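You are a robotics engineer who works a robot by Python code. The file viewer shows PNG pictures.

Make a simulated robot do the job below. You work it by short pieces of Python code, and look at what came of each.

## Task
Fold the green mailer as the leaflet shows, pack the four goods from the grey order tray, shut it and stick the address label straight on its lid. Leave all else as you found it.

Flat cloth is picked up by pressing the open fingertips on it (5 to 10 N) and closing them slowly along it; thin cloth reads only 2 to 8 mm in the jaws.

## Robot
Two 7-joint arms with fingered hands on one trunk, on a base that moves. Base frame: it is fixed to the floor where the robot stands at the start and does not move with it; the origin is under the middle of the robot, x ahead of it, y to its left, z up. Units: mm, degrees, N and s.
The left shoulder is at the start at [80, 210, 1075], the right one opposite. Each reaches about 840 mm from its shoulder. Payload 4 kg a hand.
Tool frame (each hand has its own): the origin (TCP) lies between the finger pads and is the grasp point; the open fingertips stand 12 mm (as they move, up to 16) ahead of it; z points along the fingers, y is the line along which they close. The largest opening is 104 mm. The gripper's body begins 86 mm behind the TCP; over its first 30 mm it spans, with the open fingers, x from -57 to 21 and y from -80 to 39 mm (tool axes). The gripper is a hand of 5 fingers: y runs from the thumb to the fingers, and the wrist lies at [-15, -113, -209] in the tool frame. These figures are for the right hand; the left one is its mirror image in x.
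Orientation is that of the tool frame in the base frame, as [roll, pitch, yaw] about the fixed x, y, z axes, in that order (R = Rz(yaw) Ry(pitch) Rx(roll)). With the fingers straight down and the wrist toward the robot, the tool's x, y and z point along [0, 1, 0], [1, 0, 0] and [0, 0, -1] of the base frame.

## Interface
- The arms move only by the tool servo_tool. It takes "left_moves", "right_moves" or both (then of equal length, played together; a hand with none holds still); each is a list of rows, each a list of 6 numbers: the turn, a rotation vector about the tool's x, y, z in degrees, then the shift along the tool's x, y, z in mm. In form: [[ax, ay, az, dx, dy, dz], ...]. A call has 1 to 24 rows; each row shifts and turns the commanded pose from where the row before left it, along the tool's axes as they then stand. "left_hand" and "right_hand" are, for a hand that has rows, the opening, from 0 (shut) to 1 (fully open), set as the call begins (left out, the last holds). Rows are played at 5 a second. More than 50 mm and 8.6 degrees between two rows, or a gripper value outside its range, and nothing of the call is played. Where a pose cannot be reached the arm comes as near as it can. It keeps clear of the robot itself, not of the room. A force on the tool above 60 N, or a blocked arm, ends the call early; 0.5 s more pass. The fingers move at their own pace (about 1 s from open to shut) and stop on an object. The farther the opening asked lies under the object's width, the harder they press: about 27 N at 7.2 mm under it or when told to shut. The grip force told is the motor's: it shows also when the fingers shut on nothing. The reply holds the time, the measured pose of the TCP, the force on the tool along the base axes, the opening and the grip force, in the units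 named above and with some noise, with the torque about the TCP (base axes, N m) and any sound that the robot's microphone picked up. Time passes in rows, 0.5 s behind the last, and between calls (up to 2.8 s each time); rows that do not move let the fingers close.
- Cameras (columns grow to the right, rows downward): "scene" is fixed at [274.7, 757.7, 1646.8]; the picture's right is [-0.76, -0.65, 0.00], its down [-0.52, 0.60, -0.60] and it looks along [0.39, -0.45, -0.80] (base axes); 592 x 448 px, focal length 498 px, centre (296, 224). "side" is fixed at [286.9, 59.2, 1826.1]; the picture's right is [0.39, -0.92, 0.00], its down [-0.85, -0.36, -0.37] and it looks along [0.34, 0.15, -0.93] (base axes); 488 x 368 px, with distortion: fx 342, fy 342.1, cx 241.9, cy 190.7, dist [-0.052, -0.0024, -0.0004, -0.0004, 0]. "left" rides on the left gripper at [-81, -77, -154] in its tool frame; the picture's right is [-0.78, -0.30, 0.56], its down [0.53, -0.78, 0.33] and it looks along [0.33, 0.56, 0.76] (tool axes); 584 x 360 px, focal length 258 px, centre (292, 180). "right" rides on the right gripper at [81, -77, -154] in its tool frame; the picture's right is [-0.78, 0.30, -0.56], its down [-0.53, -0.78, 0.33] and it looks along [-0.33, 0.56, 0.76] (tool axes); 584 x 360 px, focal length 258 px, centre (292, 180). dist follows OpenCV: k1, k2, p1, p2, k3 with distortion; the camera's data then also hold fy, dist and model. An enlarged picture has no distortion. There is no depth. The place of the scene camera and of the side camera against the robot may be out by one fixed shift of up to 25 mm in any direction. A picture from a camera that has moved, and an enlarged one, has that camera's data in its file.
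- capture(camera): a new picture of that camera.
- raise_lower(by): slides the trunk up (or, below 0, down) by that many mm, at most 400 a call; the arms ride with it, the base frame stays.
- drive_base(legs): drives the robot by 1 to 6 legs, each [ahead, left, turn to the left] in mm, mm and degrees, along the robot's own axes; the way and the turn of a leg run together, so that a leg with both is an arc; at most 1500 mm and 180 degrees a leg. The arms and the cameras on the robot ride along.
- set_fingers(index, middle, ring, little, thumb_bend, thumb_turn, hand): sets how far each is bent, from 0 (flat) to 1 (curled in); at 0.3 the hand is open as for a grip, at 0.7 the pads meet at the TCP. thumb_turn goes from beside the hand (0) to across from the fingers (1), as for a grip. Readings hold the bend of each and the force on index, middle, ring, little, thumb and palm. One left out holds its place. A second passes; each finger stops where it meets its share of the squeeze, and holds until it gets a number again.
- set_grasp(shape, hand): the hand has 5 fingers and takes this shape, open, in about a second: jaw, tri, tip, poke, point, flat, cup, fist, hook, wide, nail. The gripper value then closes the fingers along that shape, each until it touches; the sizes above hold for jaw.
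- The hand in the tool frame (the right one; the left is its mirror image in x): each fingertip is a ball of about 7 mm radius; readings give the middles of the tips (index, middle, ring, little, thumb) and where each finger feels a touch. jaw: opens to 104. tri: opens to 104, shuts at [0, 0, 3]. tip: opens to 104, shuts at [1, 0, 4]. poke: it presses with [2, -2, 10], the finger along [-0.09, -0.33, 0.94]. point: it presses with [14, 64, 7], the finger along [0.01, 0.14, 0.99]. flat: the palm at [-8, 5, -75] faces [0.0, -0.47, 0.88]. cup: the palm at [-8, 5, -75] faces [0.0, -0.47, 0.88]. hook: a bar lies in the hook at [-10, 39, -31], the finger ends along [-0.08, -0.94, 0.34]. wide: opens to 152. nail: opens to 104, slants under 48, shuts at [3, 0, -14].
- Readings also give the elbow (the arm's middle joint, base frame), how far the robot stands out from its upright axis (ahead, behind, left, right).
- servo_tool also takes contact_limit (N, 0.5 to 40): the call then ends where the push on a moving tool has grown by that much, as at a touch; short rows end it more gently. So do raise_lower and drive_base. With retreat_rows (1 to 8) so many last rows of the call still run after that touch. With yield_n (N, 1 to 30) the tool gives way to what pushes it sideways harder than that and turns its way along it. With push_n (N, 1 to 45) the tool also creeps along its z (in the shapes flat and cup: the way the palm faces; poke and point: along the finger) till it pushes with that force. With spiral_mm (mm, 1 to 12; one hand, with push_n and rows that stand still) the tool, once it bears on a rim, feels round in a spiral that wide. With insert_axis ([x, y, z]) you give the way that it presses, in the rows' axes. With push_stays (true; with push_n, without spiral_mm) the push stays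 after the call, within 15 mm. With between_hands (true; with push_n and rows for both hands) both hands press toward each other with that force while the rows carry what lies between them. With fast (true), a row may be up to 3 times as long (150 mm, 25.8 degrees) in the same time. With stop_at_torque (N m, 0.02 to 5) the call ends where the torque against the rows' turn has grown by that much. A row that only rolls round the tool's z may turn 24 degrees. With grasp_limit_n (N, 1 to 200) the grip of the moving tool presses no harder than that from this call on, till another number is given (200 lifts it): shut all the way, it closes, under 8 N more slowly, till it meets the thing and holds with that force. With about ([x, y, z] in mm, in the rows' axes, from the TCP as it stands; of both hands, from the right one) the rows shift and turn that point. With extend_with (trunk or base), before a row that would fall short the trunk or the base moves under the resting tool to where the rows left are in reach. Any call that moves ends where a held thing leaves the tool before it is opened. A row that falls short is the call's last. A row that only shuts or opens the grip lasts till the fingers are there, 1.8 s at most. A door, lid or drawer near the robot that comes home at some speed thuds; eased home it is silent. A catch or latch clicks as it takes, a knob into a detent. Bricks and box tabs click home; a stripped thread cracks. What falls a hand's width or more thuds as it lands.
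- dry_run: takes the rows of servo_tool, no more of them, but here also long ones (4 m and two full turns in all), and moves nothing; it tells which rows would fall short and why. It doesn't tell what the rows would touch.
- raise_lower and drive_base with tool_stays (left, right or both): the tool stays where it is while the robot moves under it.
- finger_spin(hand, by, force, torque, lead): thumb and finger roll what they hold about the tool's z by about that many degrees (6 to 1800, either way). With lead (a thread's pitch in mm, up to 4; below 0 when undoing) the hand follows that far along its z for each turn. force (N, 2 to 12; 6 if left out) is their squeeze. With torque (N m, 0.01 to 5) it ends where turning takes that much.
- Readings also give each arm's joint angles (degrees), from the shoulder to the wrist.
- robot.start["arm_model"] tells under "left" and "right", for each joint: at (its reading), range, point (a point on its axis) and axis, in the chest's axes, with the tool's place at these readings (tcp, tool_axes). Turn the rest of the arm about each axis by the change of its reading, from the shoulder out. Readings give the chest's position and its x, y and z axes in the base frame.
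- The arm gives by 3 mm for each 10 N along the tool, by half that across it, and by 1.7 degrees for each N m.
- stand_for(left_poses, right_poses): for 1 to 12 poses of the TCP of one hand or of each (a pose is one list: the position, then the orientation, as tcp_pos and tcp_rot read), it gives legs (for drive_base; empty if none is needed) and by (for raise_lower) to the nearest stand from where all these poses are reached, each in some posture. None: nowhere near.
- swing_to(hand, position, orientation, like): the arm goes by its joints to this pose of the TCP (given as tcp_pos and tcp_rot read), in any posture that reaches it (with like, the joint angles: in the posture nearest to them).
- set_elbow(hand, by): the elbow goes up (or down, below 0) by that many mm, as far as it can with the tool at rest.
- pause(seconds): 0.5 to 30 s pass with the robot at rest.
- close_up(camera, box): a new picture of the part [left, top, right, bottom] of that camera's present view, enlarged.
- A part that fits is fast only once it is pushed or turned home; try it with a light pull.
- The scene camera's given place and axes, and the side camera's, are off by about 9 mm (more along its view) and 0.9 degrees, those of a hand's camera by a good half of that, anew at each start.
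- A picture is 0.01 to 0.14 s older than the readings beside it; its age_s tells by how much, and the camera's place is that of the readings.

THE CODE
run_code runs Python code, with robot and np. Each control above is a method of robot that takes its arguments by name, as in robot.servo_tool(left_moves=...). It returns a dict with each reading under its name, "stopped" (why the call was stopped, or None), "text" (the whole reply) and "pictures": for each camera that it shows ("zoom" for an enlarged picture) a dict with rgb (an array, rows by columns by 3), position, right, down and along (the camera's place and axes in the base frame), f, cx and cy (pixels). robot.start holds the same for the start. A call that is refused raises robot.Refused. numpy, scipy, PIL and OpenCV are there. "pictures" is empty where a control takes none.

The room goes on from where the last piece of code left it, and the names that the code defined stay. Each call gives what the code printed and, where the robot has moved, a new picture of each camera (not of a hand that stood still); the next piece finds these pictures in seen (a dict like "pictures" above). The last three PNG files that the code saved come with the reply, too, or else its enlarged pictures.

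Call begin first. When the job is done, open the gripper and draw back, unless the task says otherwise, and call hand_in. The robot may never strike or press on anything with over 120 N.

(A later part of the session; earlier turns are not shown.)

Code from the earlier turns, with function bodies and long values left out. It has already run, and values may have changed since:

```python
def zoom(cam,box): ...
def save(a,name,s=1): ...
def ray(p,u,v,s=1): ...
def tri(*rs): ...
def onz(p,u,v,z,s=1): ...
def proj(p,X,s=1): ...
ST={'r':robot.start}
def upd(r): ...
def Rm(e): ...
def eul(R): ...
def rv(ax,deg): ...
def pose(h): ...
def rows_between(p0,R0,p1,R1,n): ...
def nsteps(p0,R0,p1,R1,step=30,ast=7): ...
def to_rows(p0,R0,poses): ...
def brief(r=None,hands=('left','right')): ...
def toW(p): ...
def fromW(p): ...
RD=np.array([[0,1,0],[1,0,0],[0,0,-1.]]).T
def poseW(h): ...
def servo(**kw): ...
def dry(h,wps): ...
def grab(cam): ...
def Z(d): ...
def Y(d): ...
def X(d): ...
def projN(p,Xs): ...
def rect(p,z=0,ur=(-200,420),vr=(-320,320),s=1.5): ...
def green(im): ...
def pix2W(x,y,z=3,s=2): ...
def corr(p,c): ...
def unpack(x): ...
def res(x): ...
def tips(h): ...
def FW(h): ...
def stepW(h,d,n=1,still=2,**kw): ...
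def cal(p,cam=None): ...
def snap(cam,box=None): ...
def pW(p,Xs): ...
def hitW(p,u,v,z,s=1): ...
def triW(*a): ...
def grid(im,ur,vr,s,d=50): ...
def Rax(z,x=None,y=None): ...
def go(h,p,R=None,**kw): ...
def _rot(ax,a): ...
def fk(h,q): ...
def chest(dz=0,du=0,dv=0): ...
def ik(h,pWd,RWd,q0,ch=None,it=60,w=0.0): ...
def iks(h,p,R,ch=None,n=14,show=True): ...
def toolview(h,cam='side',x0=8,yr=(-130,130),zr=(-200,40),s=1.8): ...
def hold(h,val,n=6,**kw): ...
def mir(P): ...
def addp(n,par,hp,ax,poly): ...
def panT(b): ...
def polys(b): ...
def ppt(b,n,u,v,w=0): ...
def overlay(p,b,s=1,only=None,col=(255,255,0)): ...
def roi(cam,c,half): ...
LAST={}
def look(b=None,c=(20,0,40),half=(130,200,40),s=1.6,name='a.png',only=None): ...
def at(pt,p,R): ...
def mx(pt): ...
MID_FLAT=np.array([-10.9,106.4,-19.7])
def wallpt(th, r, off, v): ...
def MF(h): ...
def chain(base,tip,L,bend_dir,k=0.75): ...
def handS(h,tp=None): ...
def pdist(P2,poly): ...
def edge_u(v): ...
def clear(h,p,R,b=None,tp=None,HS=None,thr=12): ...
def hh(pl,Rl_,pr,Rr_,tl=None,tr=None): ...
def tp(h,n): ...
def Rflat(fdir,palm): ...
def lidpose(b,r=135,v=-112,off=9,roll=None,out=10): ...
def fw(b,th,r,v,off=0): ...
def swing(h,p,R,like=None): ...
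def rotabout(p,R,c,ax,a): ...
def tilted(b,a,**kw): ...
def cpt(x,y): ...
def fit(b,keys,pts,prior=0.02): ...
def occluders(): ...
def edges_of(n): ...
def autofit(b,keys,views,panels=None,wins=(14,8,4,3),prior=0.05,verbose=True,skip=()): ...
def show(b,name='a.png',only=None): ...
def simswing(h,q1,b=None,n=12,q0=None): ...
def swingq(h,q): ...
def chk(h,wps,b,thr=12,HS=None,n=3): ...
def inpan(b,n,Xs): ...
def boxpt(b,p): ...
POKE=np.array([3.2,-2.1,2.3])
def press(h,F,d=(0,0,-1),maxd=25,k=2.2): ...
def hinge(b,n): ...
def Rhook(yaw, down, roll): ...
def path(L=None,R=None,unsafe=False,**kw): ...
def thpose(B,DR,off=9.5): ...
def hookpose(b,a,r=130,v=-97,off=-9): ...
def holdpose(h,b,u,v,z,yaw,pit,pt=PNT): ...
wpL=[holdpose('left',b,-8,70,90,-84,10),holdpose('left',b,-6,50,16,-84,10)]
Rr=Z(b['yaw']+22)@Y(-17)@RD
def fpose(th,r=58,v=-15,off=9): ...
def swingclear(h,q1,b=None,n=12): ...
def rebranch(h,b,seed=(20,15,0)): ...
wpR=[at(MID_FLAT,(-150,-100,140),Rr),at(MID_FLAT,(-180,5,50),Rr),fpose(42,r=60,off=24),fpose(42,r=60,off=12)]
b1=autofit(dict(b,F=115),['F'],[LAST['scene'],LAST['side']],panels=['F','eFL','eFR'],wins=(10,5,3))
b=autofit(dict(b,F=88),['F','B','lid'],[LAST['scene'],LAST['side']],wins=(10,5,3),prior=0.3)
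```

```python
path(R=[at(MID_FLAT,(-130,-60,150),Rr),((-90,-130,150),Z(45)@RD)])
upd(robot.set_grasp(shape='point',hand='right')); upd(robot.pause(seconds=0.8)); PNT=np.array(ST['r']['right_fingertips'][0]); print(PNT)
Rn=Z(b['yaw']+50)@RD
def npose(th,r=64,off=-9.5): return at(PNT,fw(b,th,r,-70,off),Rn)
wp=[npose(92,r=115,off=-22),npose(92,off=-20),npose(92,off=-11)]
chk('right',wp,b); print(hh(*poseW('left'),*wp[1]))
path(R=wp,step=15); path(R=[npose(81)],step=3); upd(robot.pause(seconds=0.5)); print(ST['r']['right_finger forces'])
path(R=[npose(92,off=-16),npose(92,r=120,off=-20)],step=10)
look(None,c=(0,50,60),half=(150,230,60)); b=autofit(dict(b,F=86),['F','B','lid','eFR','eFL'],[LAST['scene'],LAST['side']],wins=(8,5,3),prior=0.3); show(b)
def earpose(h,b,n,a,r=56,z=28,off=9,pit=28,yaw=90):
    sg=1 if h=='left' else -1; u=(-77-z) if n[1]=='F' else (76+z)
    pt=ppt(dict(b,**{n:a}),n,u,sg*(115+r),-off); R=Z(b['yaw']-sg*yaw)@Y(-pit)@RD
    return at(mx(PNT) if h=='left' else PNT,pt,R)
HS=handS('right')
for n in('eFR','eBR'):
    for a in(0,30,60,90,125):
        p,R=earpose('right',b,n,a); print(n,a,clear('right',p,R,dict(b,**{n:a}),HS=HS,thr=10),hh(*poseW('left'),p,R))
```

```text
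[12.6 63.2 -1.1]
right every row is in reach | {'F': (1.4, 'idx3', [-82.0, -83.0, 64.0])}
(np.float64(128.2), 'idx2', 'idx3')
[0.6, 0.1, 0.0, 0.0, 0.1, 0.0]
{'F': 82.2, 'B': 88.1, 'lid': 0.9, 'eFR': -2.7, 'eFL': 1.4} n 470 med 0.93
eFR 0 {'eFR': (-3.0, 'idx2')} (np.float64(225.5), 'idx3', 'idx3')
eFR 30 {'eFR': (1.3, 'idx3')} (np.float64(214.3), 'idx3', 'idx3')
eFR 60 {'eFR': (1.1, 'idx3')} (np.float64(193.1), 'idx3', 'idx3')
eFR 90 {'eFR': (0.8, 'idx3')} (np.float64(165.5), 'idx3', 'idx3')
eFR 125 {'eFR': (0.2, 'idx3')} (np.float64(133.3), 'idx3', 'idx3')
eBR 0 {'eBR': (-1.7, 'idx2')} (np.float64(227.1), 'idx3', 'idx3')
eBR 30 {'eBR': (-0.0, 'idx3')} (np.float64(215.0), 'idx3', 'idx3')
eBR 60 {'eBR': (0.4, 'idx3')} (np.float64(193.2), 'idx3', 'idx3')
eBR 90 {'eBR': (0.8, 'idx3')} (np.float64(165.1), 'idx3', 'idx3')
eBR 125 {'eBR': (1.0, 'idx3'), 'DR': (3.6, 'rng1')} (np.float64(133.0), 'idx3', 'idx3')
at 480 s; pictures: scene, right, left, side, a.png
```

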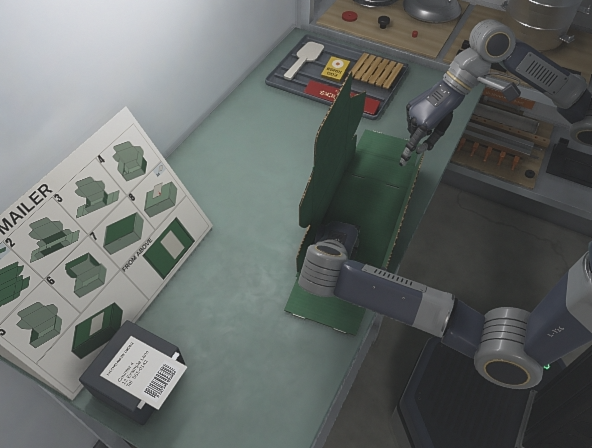

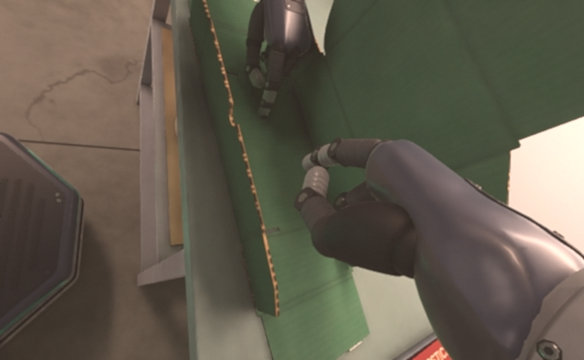

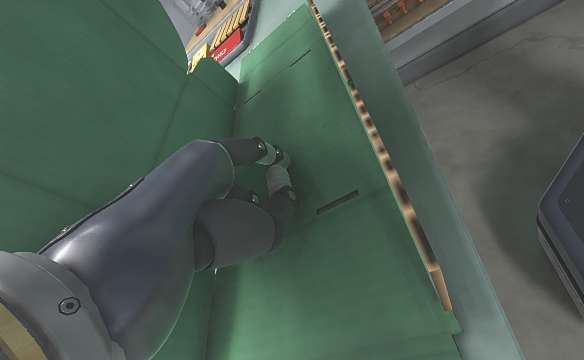

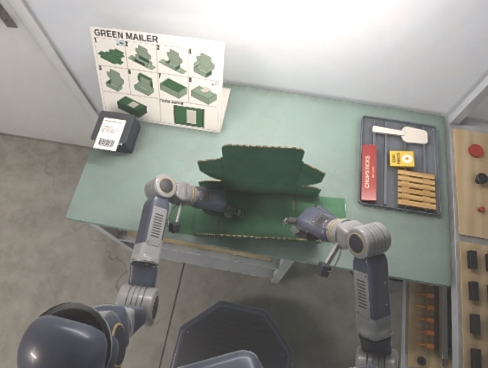

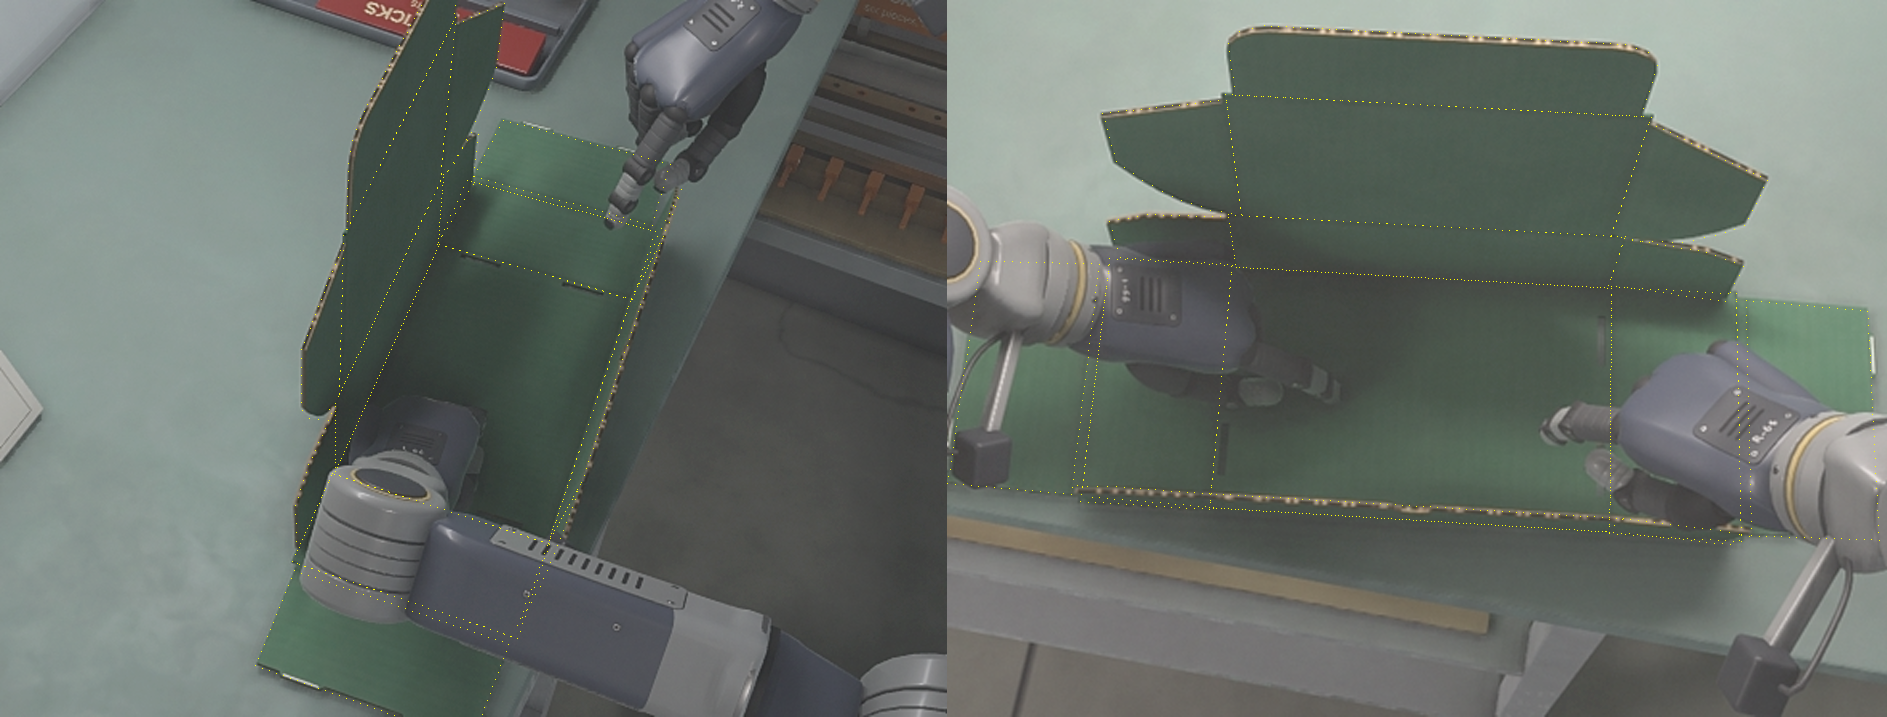

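```python
p0_,R0_=earpose('right',b,'eFR',0,off=22)
wp=[(p0_+[0,-40,110],R0_),(p0_+[-5,-45,5],R0_),(p0_,R0_)]
if chk('right',wp,b):
    path(R=wp[:2]); path(R=wp[2:],step=10)
    for seg in([0,15,30],[45,60,75],[90,102],[115,127]):
        r=path(R=[earpose('right',b,'eFR',a) for a in seg],step=5); upd(robot.pause(seconds=0.5)); print(seg[-1],inpan(b,'base',tips('right')[0]),MF('right'),ST['r']['right_finger forces'])
    look(None,c=(0,-20,50),half=(130,150,50),name='b.png'); b1=autofit(dict(b,eFR=125,F=87),['F','eFR'],[LAST['scene'],LAST['side']],panels=['F','eFR','eFL'],wins=(8,5,3),prior=0.2); show(b1,'b.png')
    path(R=[earpose('right',b,'eFR',a) for a in (110,90,72)],step=6); upd(robot.pause(seconds=1))
    look(None,c=(0,-20,50),half=(130,150,50)); b=autofit(dict(b1,eFR=92),['F','eFR'],[LAST['scene'],LAST['side']],panels=['F','eFR','eFL'],wins=(10,5,3),prior=0.2); show(b)
```

```text
right every row is in reach | {'eFR': (6.0, 'idx2', [-62.0, -181.0, -4.0]), 'table': (10.8, 'th2', [-62.0, -181.0, -4.0])}
30 [ -61.9 -167.2   29.4] [-0.9 -0.8 -0.1] [1.2, 0.0, 0.0, 0.0, 0.1, 0.0]
75 [ -31.4 -139.4   30.6] [ 0.1 -1.  -0.3] [1.0, 0.0, 0.0, 0.0, 0.0, 0.0]
102 [ -23.2 -113.9   36.4] [-0.1 -1.  -0.1] [0.7, 0.1, 0.0, 0.0, 0.0, 0.0]
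127 [-33.7 -85.6  35.2] [ 0.7 -1.1  0.3] [1.0, 0.1, 0.1, 0.0, 0.0, 0.0]
{'F': 87.5, 'eFR': 130.9} n 164 med 0.64
{'F': 87.3, 'eFR': 88.5} n 162 med 0.67
at 499 s; pictures: scene, right, side, b.png, a.png
```

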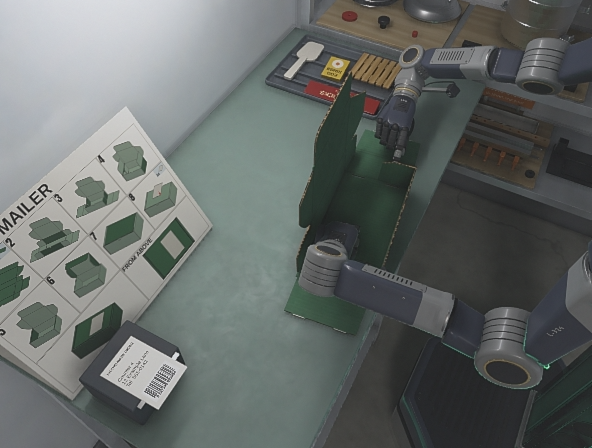

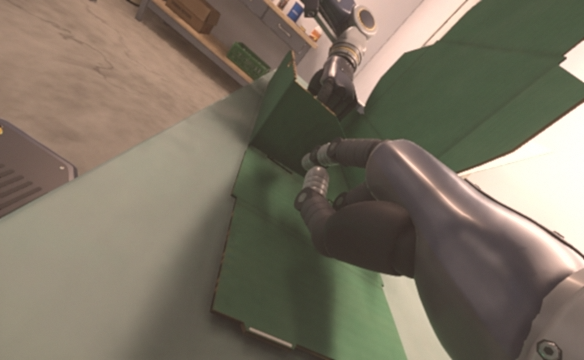

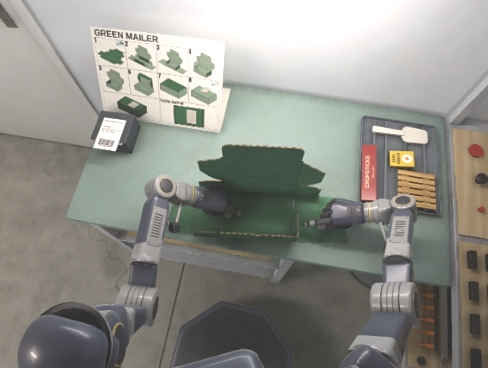

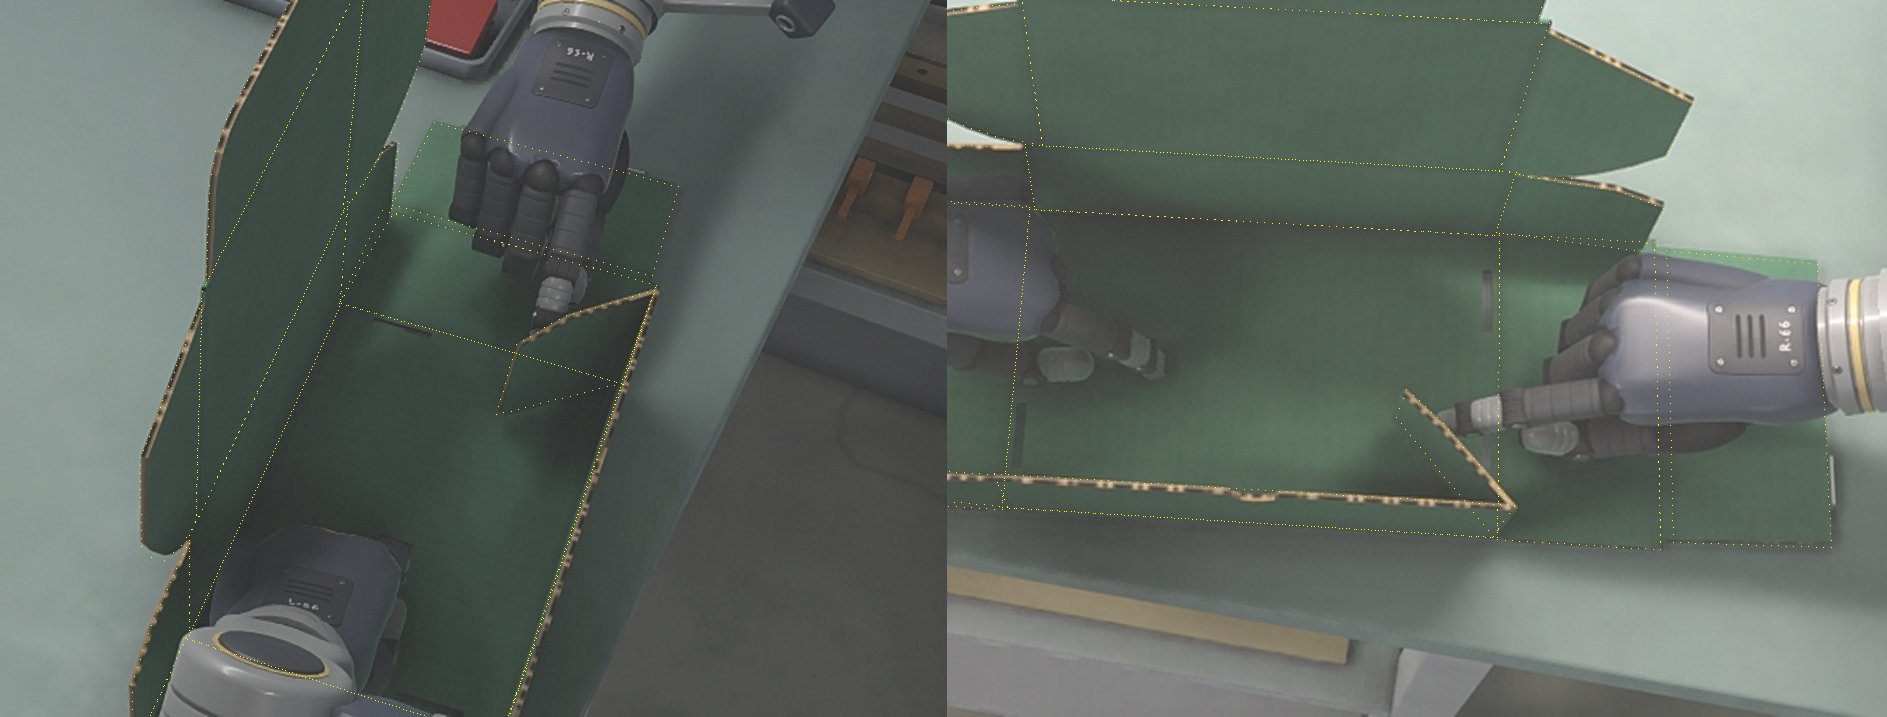

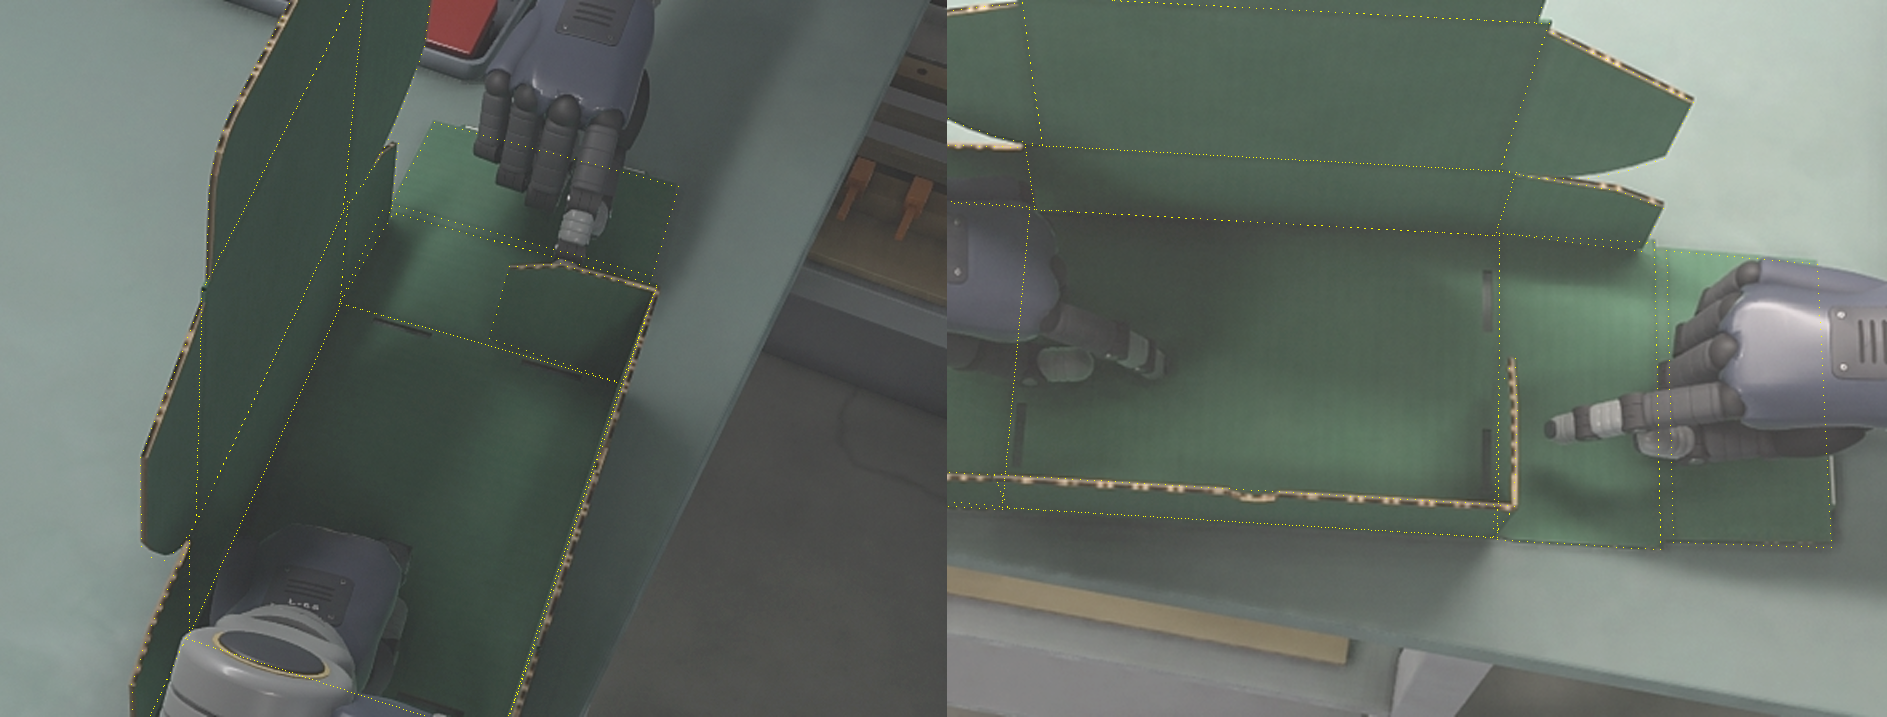

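```python
path(R=[earpose('right',b,'eFR',a) for a in (90,110,122,131)],step=6); upd(robot.pause(seconds=1.5))
path(R=[earpose('right',b,'eFR',a) for a in (110,90,75)],step=8); upd(robot.pause(seconds=0.6))
look(None,c=(0,-20,50),half=(130,150,50)); b=autofit(dict(b,eFR=92),['F','eFR'],[LAST['scene'],LAST['side']],panels=['F','eFR','eFL'],wins=(6,4,3),prior=0.2)
HS=handS('right'); qc=ST['r']['right_joint angles']
for yaw,pit in[(55,10),(70,10),(70,25),(85,15),(90,28)]:
    s_=''
    for a,r_,off in((0,95,20),(0,56,20),(30,56,9),(60,56,9),(90,56,9),(130,56,9)):
        p,R=earpose('right',b,'eBR',a,r=r_,off=off,yaw=yaw,pit=pit); c_=clear('right',p,R,dict(b,eBR=a),HS=HS,thr=6); c_={k:v for k,v in c_.items() if v[1]!='idx3'}
        q,e,m,el=ik('right',p,R,qc,w=0.2); s_+=f'\n   {a} {c_} e{e:.0f} m{m:.0f}'
    print(yaw,pit,s_)
```

```text
{'F': 86.4, 'eFR': 96.4} n 154 med 0.98
55 10 
   0 {} e0 m33
   0 {'eBR': (1.5, 'idx1')} e0 m41
   30 {'eBR': (-3.2, 'idx2')} e0 m48
   60 {} e0 m47
   90 {} e0 m48
   130 {'eFR': (3.2, 'th3')} e0 m51
70 10 
   0 {} e137 m0
   0 {'eBR': (4.9, 'idx1')} e0 m9
   30 {'eBR': (-0.7, 'idx2')} e0 m34
   60 {} e0 m39
   90 {} e0 m40
   130 {'DR': (-6.5, 'lit1')} e0 m44
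70 25 
   0 {'tray': (-0.8, 'th1')} e176 m0
   0 {'eBR': (2.5, 'idx2')} e242 m0
   30 {} e0 m10
   60 {} e0 m29
   90 {} e0 m37
   130 {} e0 m40
85 15 
   0 {'tray': (15.3, 'th2')} e307 m0
   0 {} e230 m0
   30 {} e213 m0
   60 {} e0 m11
   90 {} e0 m26
   130 {'DR': (-12.8, 'palm')} e0 m30
90 28 
   0 {'tray': (-6.2, 'th1')} e581 m0
   0 {} e509 m0
   30 {} e387 m0
   60 {} e246 m0
   90 {} e228 m0
   130 {'DR': (0.3, 'rng1')} e204 m0
at 506 s; pictures: scene, right, side, a.png
```

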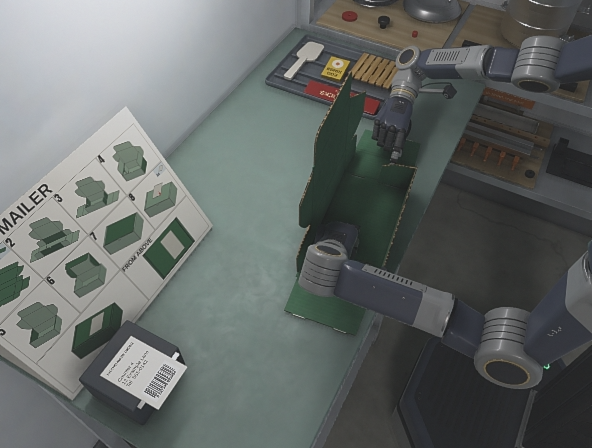

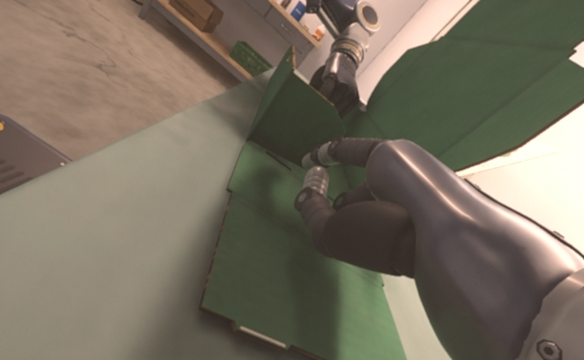

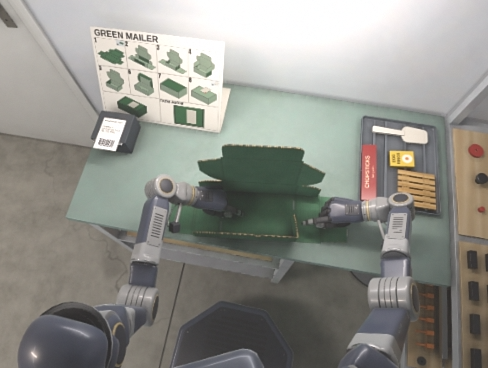

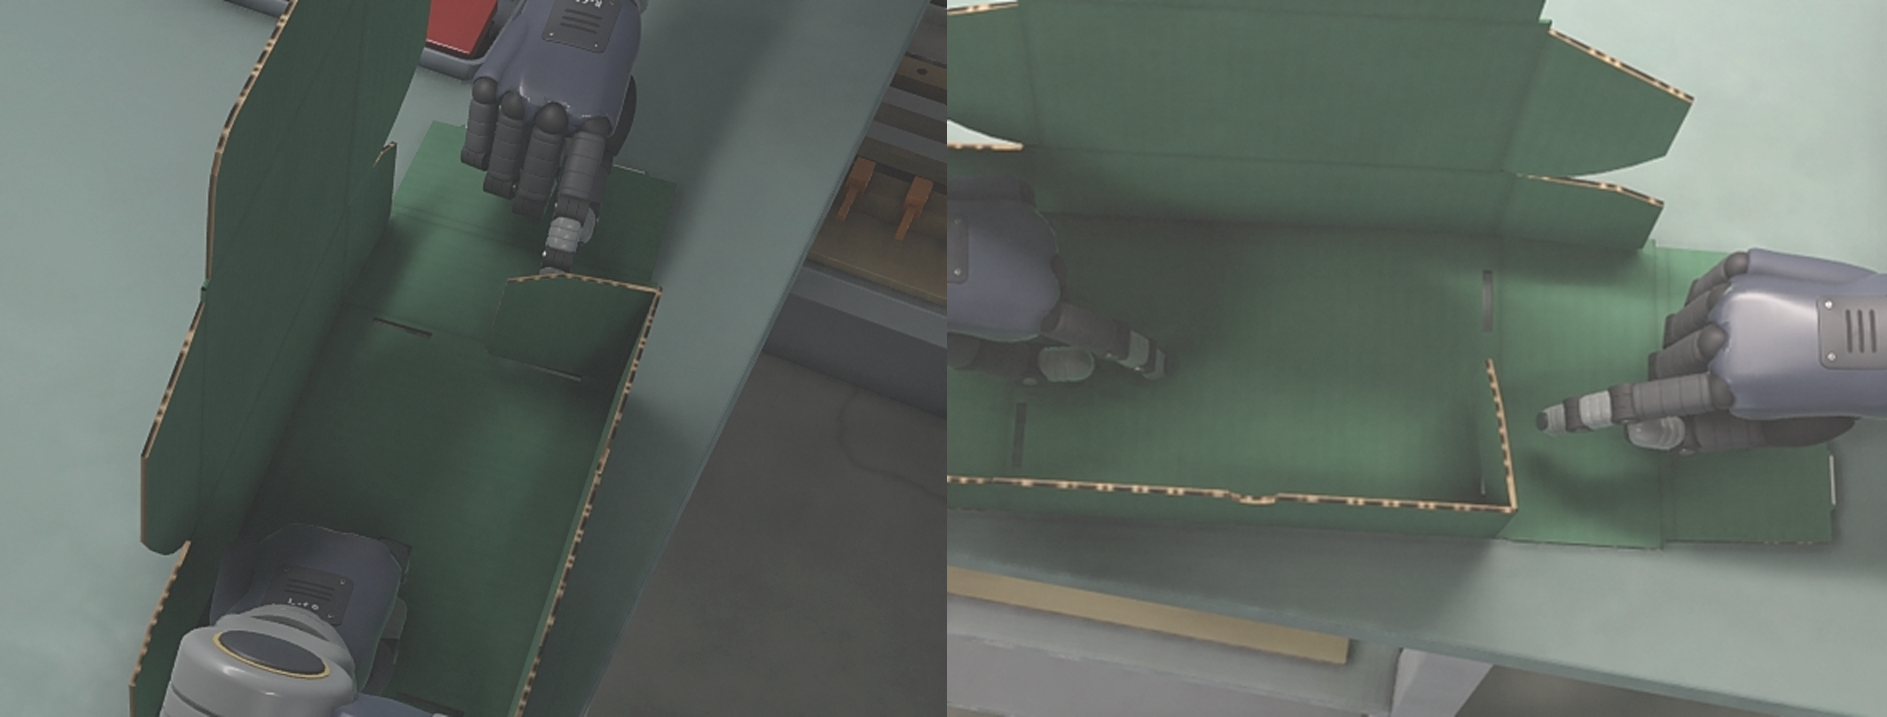

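```python
def backear(h,b,n,a,r=56,off=9,z=30):
    t=np.clip(a/70,0,1); return earpose(h,b,n,a,r=r,off=off,z=z,yaw=58+12*t,pit=10+15*t)
p0_,R0_=poseW('right')
pa,Ra=backear('right',b,'eBR',5,r=105,off=-25)
wp=[(p0_+[0,-55,15],R0_),(pa+[0,-5,10],Ra),backear('right',b,'eBR',5,r=100,off=24),backear('right',b,'eBR',5,r=58,off=24)]
if chk('right',wp,b):
    path(R=wp[:2]); path(R=wp[2:],step=12)
    for seg in([5,18,30],[45,60,75],[90,102],[115,128]):
        r=path(R=[backear('right',b,'eBR',a) for a in seg],step=5); upd(robot.pause(seconds=0.5)); print(seg[-1],inpan(b,'base',tips('right')[0]),MF('right'),ST['r']['right_finger forces'])
    look(None,c=(20,-20,50),half=(130,150,50),name='b.png'); b1=autofit(dict(b,eBR=128),['B','eBR'],[LAST['scene'],LAST['side']],panels=['B','eBR','eBL','lid','T','DL'],wins=(8,5,3),prior=0.2); show(b1,'b.png')
    path(R=[backear('right',b,'eBR',a) for a in (110,90,72)],step=6); upd(robot.pause(seconds=1))
    look(None,c=(20,-20,50),half=(130,150,50)); b=autofit(dict(b1,eBR=92),['B','eBR'],[LAST['scene'],LAST['side']],panels=['B','eBR','eBL','lid','T','DL'],wins=(10,5,3),prior=0.2); show(b)
```

```text
right every row is in reach | {'eBR': (7.4, 'idx2', [102.0, -164.0, 18.0])}
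30 [  55.3 -168.1   28.3] [ 1.  -0.1  0.1] [1.0, 0.0, 0.1, 0.0, 0.0, 0.0]
75 [  23.  -136.3   30.2] [ 0.5 -1.1 -0.1] [0.7, 0.0, 0.1, 0.0, 0.0, 0.1]
102 [  21.2 -112.4   30.6] [ 0.4 -0.7  0.1] [0.7, 0.1, 0.0, 0.1, 0.0, 0.1]
128 [ 25.3 -87.5  30.8] [ 0.  -0.7  0.2] [0.9, 0.0, 0.0, 0.1, 0.1, 0.1]
{'B': 88.4, 'eBR': 125.1} n 132 med 0.53
{'B': 86.1, 'eBR': 84.7} n 118 med 0.75
at 523 s; pictures: scene, right, side, b.png, a.png
```

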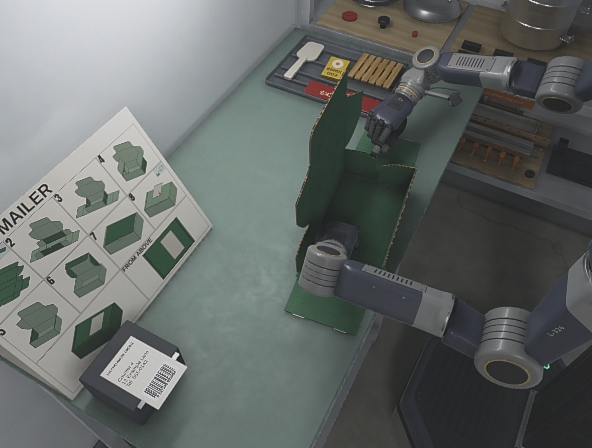

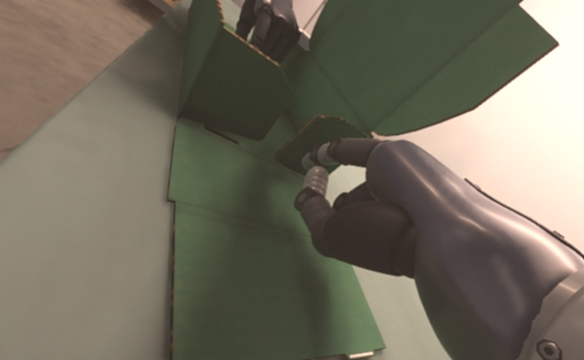

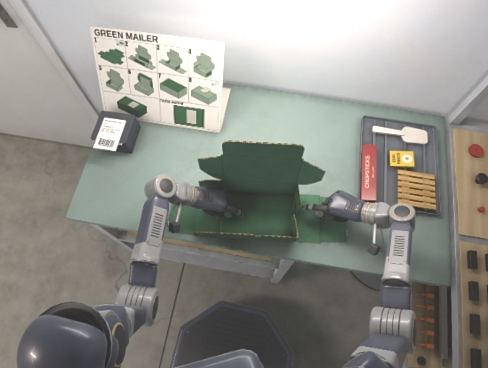

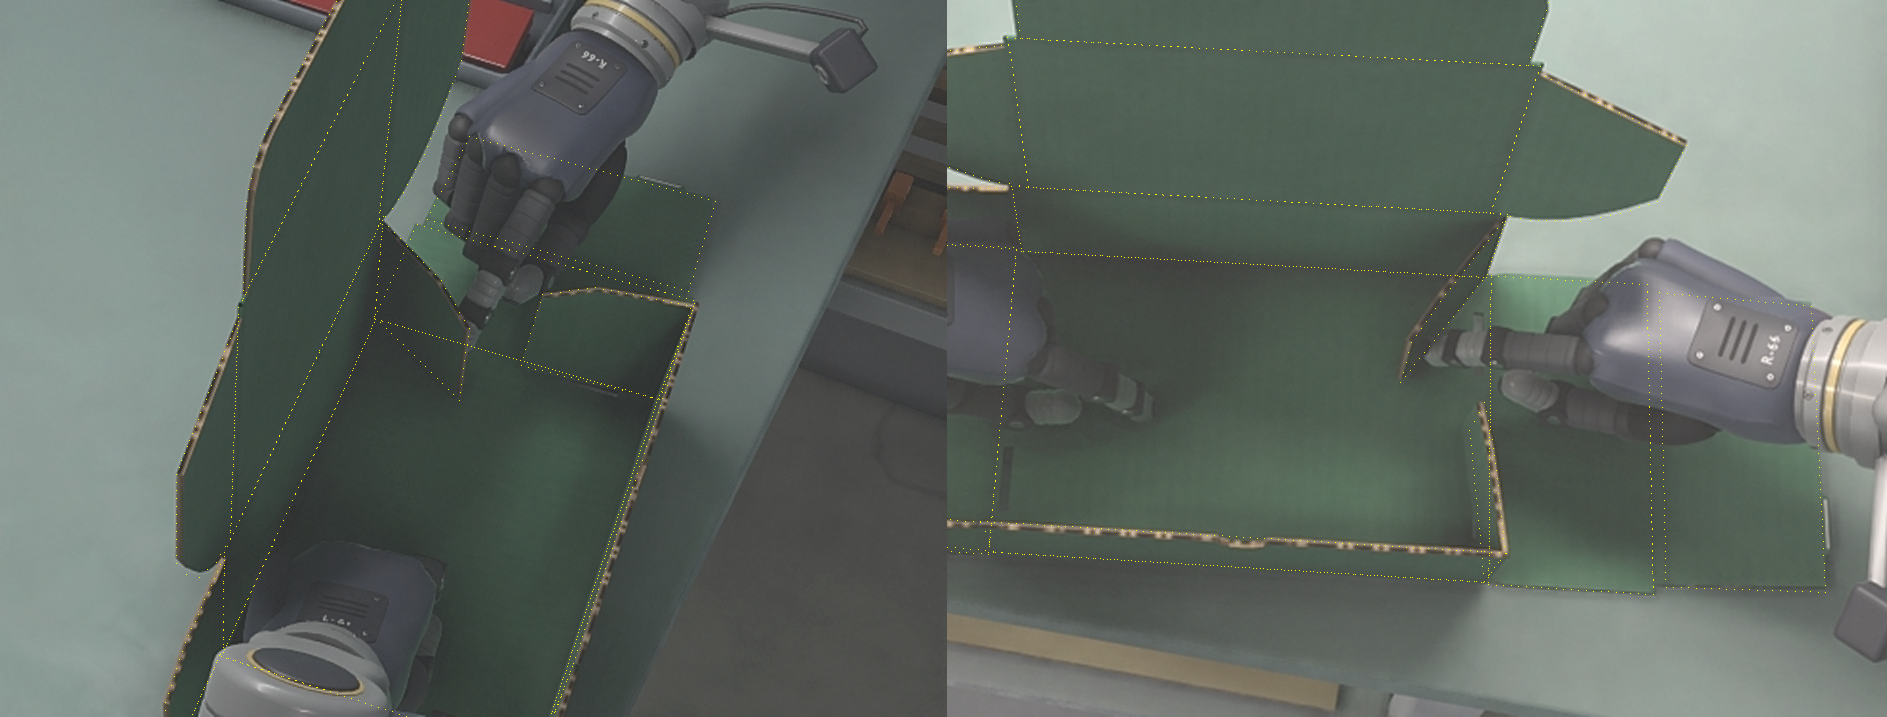

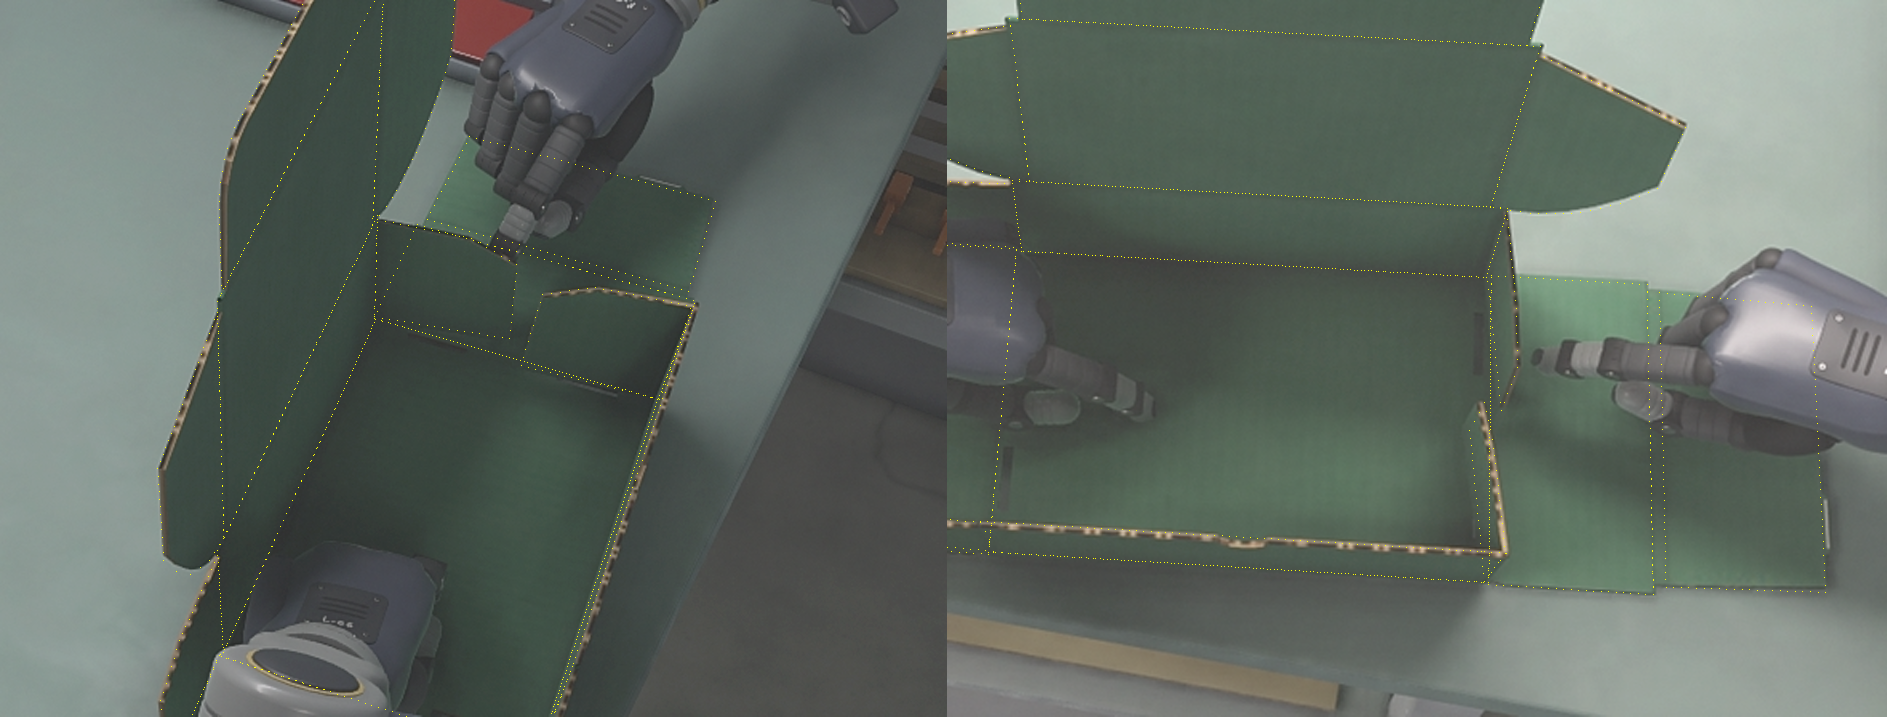

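```python
path(R=[backear('right',b,'eBR',a) for a in (90,110,124,136)],step=6); upd(robot.pause(seconds=1.5)); print(ST['r']['right_finger forces'])
path(R=[backear('right',b,'eBR',a) for a in (110,90,78)],step=8)
p0_,R0_=poseW('right'); path(R=[(p0_+[-15,-40,20],R0_),(p0_+[-40,-40,110],R0_)],step=15)
upd(robot.set_grasp(shape='poke',hand='right')); upd(robot.pause(seconds=0.8)); print(ST['r']['right_fingertips'])
look(None,c=(20,0,50),half=(130,180,50)); b=autofit(dict(b,eBR=94,eFR=98),['B','eBR','F','eFR','DR','lid'],[LAST['scene'],LAST['side']],wins=(6,4,3),prior=0.2); show(b)
pL,RL=poseW('left'); 
wpR=[holdpose('right',b,-10,-40,120,72,0,POKE),holdpose('right',b,-8,-35,16,72,0,POKE)]
chk('right',wpR,b); print(hh(pL,RL,*wpR[1]))
```

```text
[0.7, 0.0, 0.1, 0.0, 0.0, 0.0]
[[1.8, 0.1, 3.1], [-9.6, -3.0, -47.4], [-24.8, -8.1, -55.8], [-37.2, -8.4, -60.3], [5.5, -2.7, -41.0]]
{'B': 82.5, 'eBR': 96.0, 'F': 86.3, 'eFR': 98.2, 'DR': 12.6, 'lid': 2.2} n 465 med 0.96
right every row is in reach | {'base': (5.1, 'idx3', [-6.0, 22.0, 18.0]), 'table': (7.9, 'idx3', [-6.0, 22.0, 18.0])}
(np.float64(52.3), 'idx2', 'mid1')
at 535 s; pictures: scene, right, side, a.png
```

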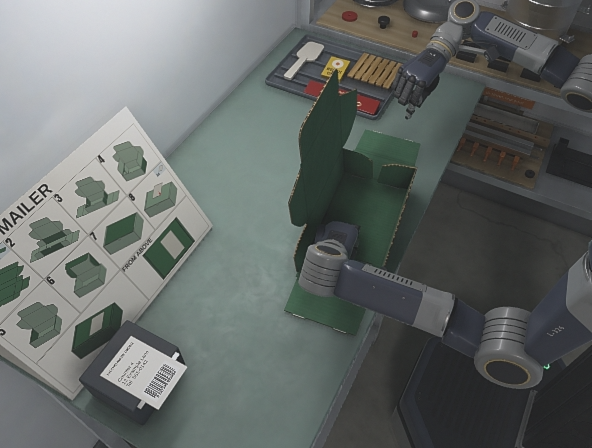

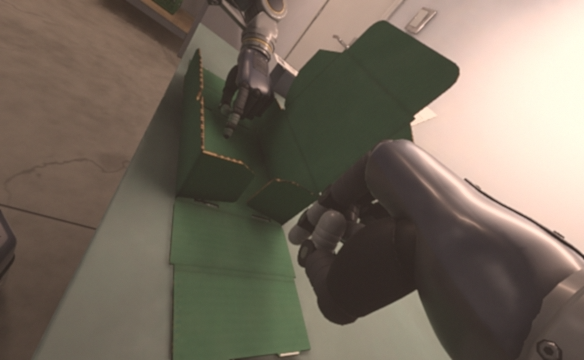

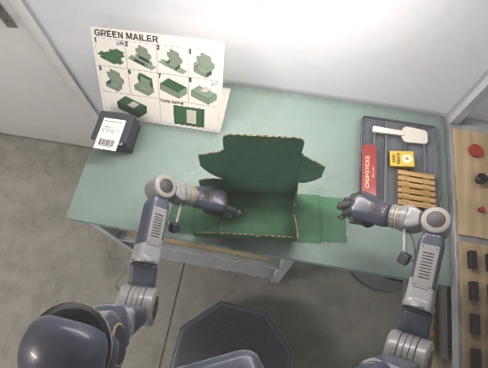

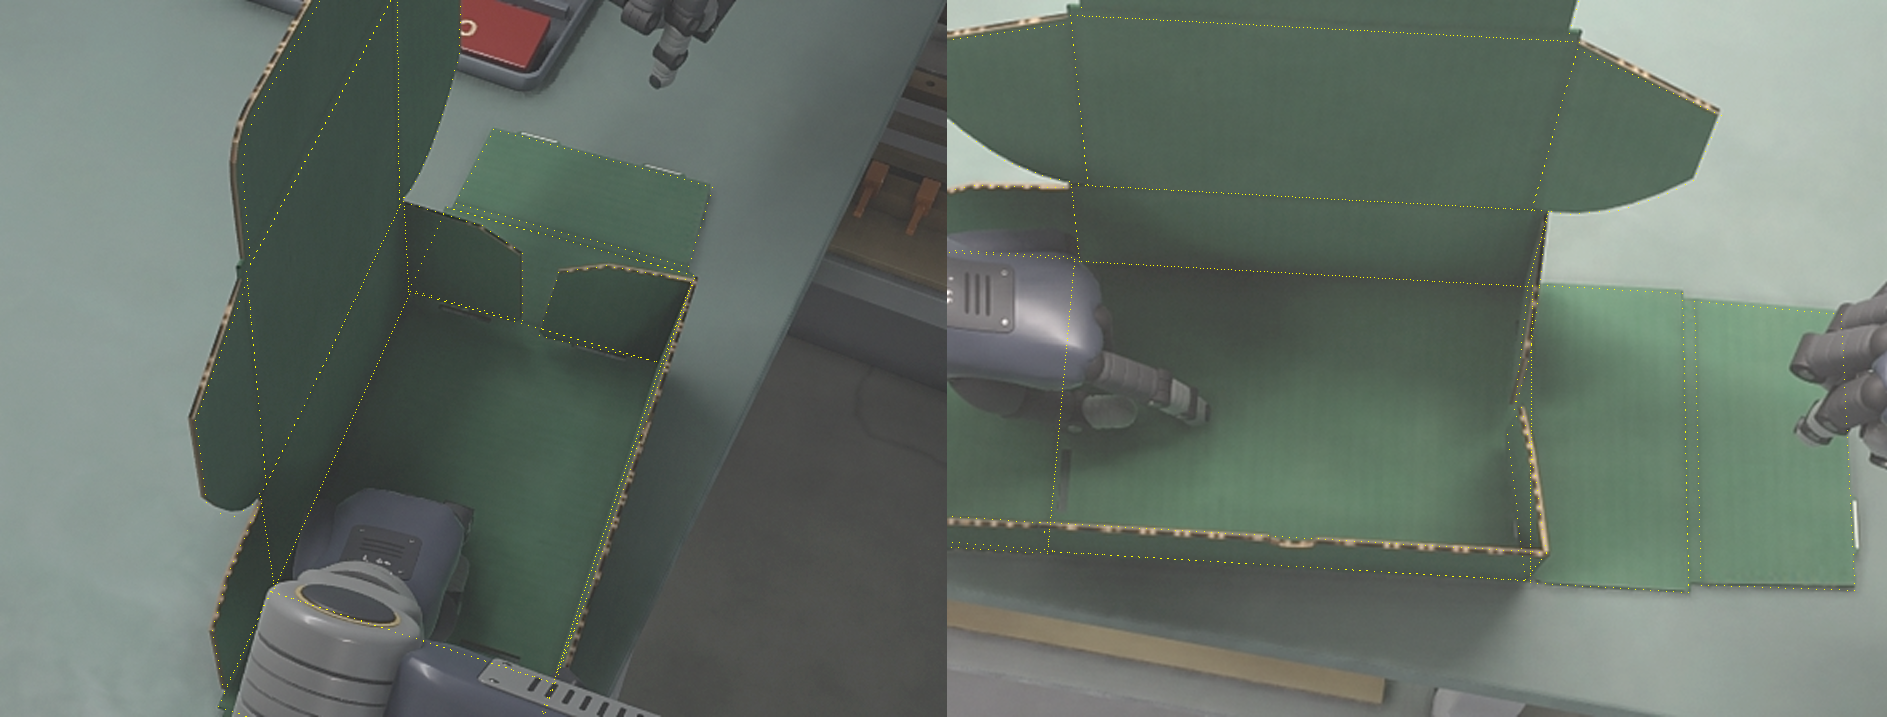

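```python
path(R=wpR[:1]); path(R=wpR[1:],step=15); press('right',15)
pL,RL=poseW('left'); path(L=[(pL+[0,3,25],RL),(pL+[-10,60,125],RL)],step=15)
PNT=mx(ST['r']['left_fingertips'][0]); print(PNT)
p0_,R0_=earpose('left',b,'eFL',0,off=22)
wp=[(p0_+[0,40,110],R0_),(p0_+[-5,45,5],R0_),(p0_,R0_)]
HS=handS('left')
for a in(30,90,133): p,R=earpose('left',b,'eFL',a); print(a,clear('left',p,R,dict(b,eFL=a),HS=HS),hh(p,R,*poseW('right')))
if chk('left',wp,b) and dry('left',wp+[earpose('left',b,'eFL',a) for a in(45,90,133)]).startswith('every'):
    path(L=wp[:2]); path(L=wp[2:],step=10)
    for seg in([0,15,30],[45,60,75],[90,102],[115,129]):
        r=path(L=[earpose('left',b,'eFL',a) for a in seg],step=5); upd(robot.pause(seconds=0.5)); print(seg[-1],inpan(b,'base',tips('left')[0]),MF('left'),ST['r']['left_finger forces'])
    upd(robot.pause(seconds=1.5))
    path(L=[earpose('left',b,'eFL',a) for a in (110,90,72)],step=6); upd(robot.pause(seconds=1))
    look(None,c=(-10,120,50),half=(130,150,50)); b=autofit(dict(b,eFL=94),['F','eFL'],[LAST['scene'],LAST['side']],panels=['F','eFR','eFL'],wins=(10,5,3),prior=0.2); show(b)
```

```text
press right moved 12.9 F [-1.9  0.9 13.7] ff [13.4, 0.0, 0.1, 0.0, 0.0, 0.0]
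[13.8 62.3 -0.3]
30 {'eFL': (0.3, 'idx3')} (np.float64(168.4), 'idx3', 'idx1')
90 {'eFL': (0.3, 'idx3')} (np.float64(118.9), 'idx3', 'mid1')
133 {'eFL': (0.3, 'idx3')} (np.float64(84.6), 'idx3', 'mid1')
left every row is in reach | {'eFL': (11.5, 'idx2', [-126.0, 267.0, -2.0])}
30 [-61.  168.3  28.6] [-1.4  0.5 -0.3] [1.2, 0.0, 0.1, 0.1, 0.0, 0.1]
75 [-26.  137.4  32.7] [-0.7  0.7  0.5] [0.8, 0.0, 0.0, 0.0, 0.0, 0.0]
102 [-21.4 111.9  31.1] [ 0.1  0.9 -0.3] [0.7, 0.0, 0.1, 0.0, 0.0, 0.0]
129 [-28.8  87.1  31.5] [0.5 0.8 0.4] [1.0, 0.0, 0.1, 0.1, 0.1, 0.0]
{'F': 88.4, 'eFL': 96.6} n 164 med 0.94
at 567 s; pictures: scene, right, left, side, a.png
```

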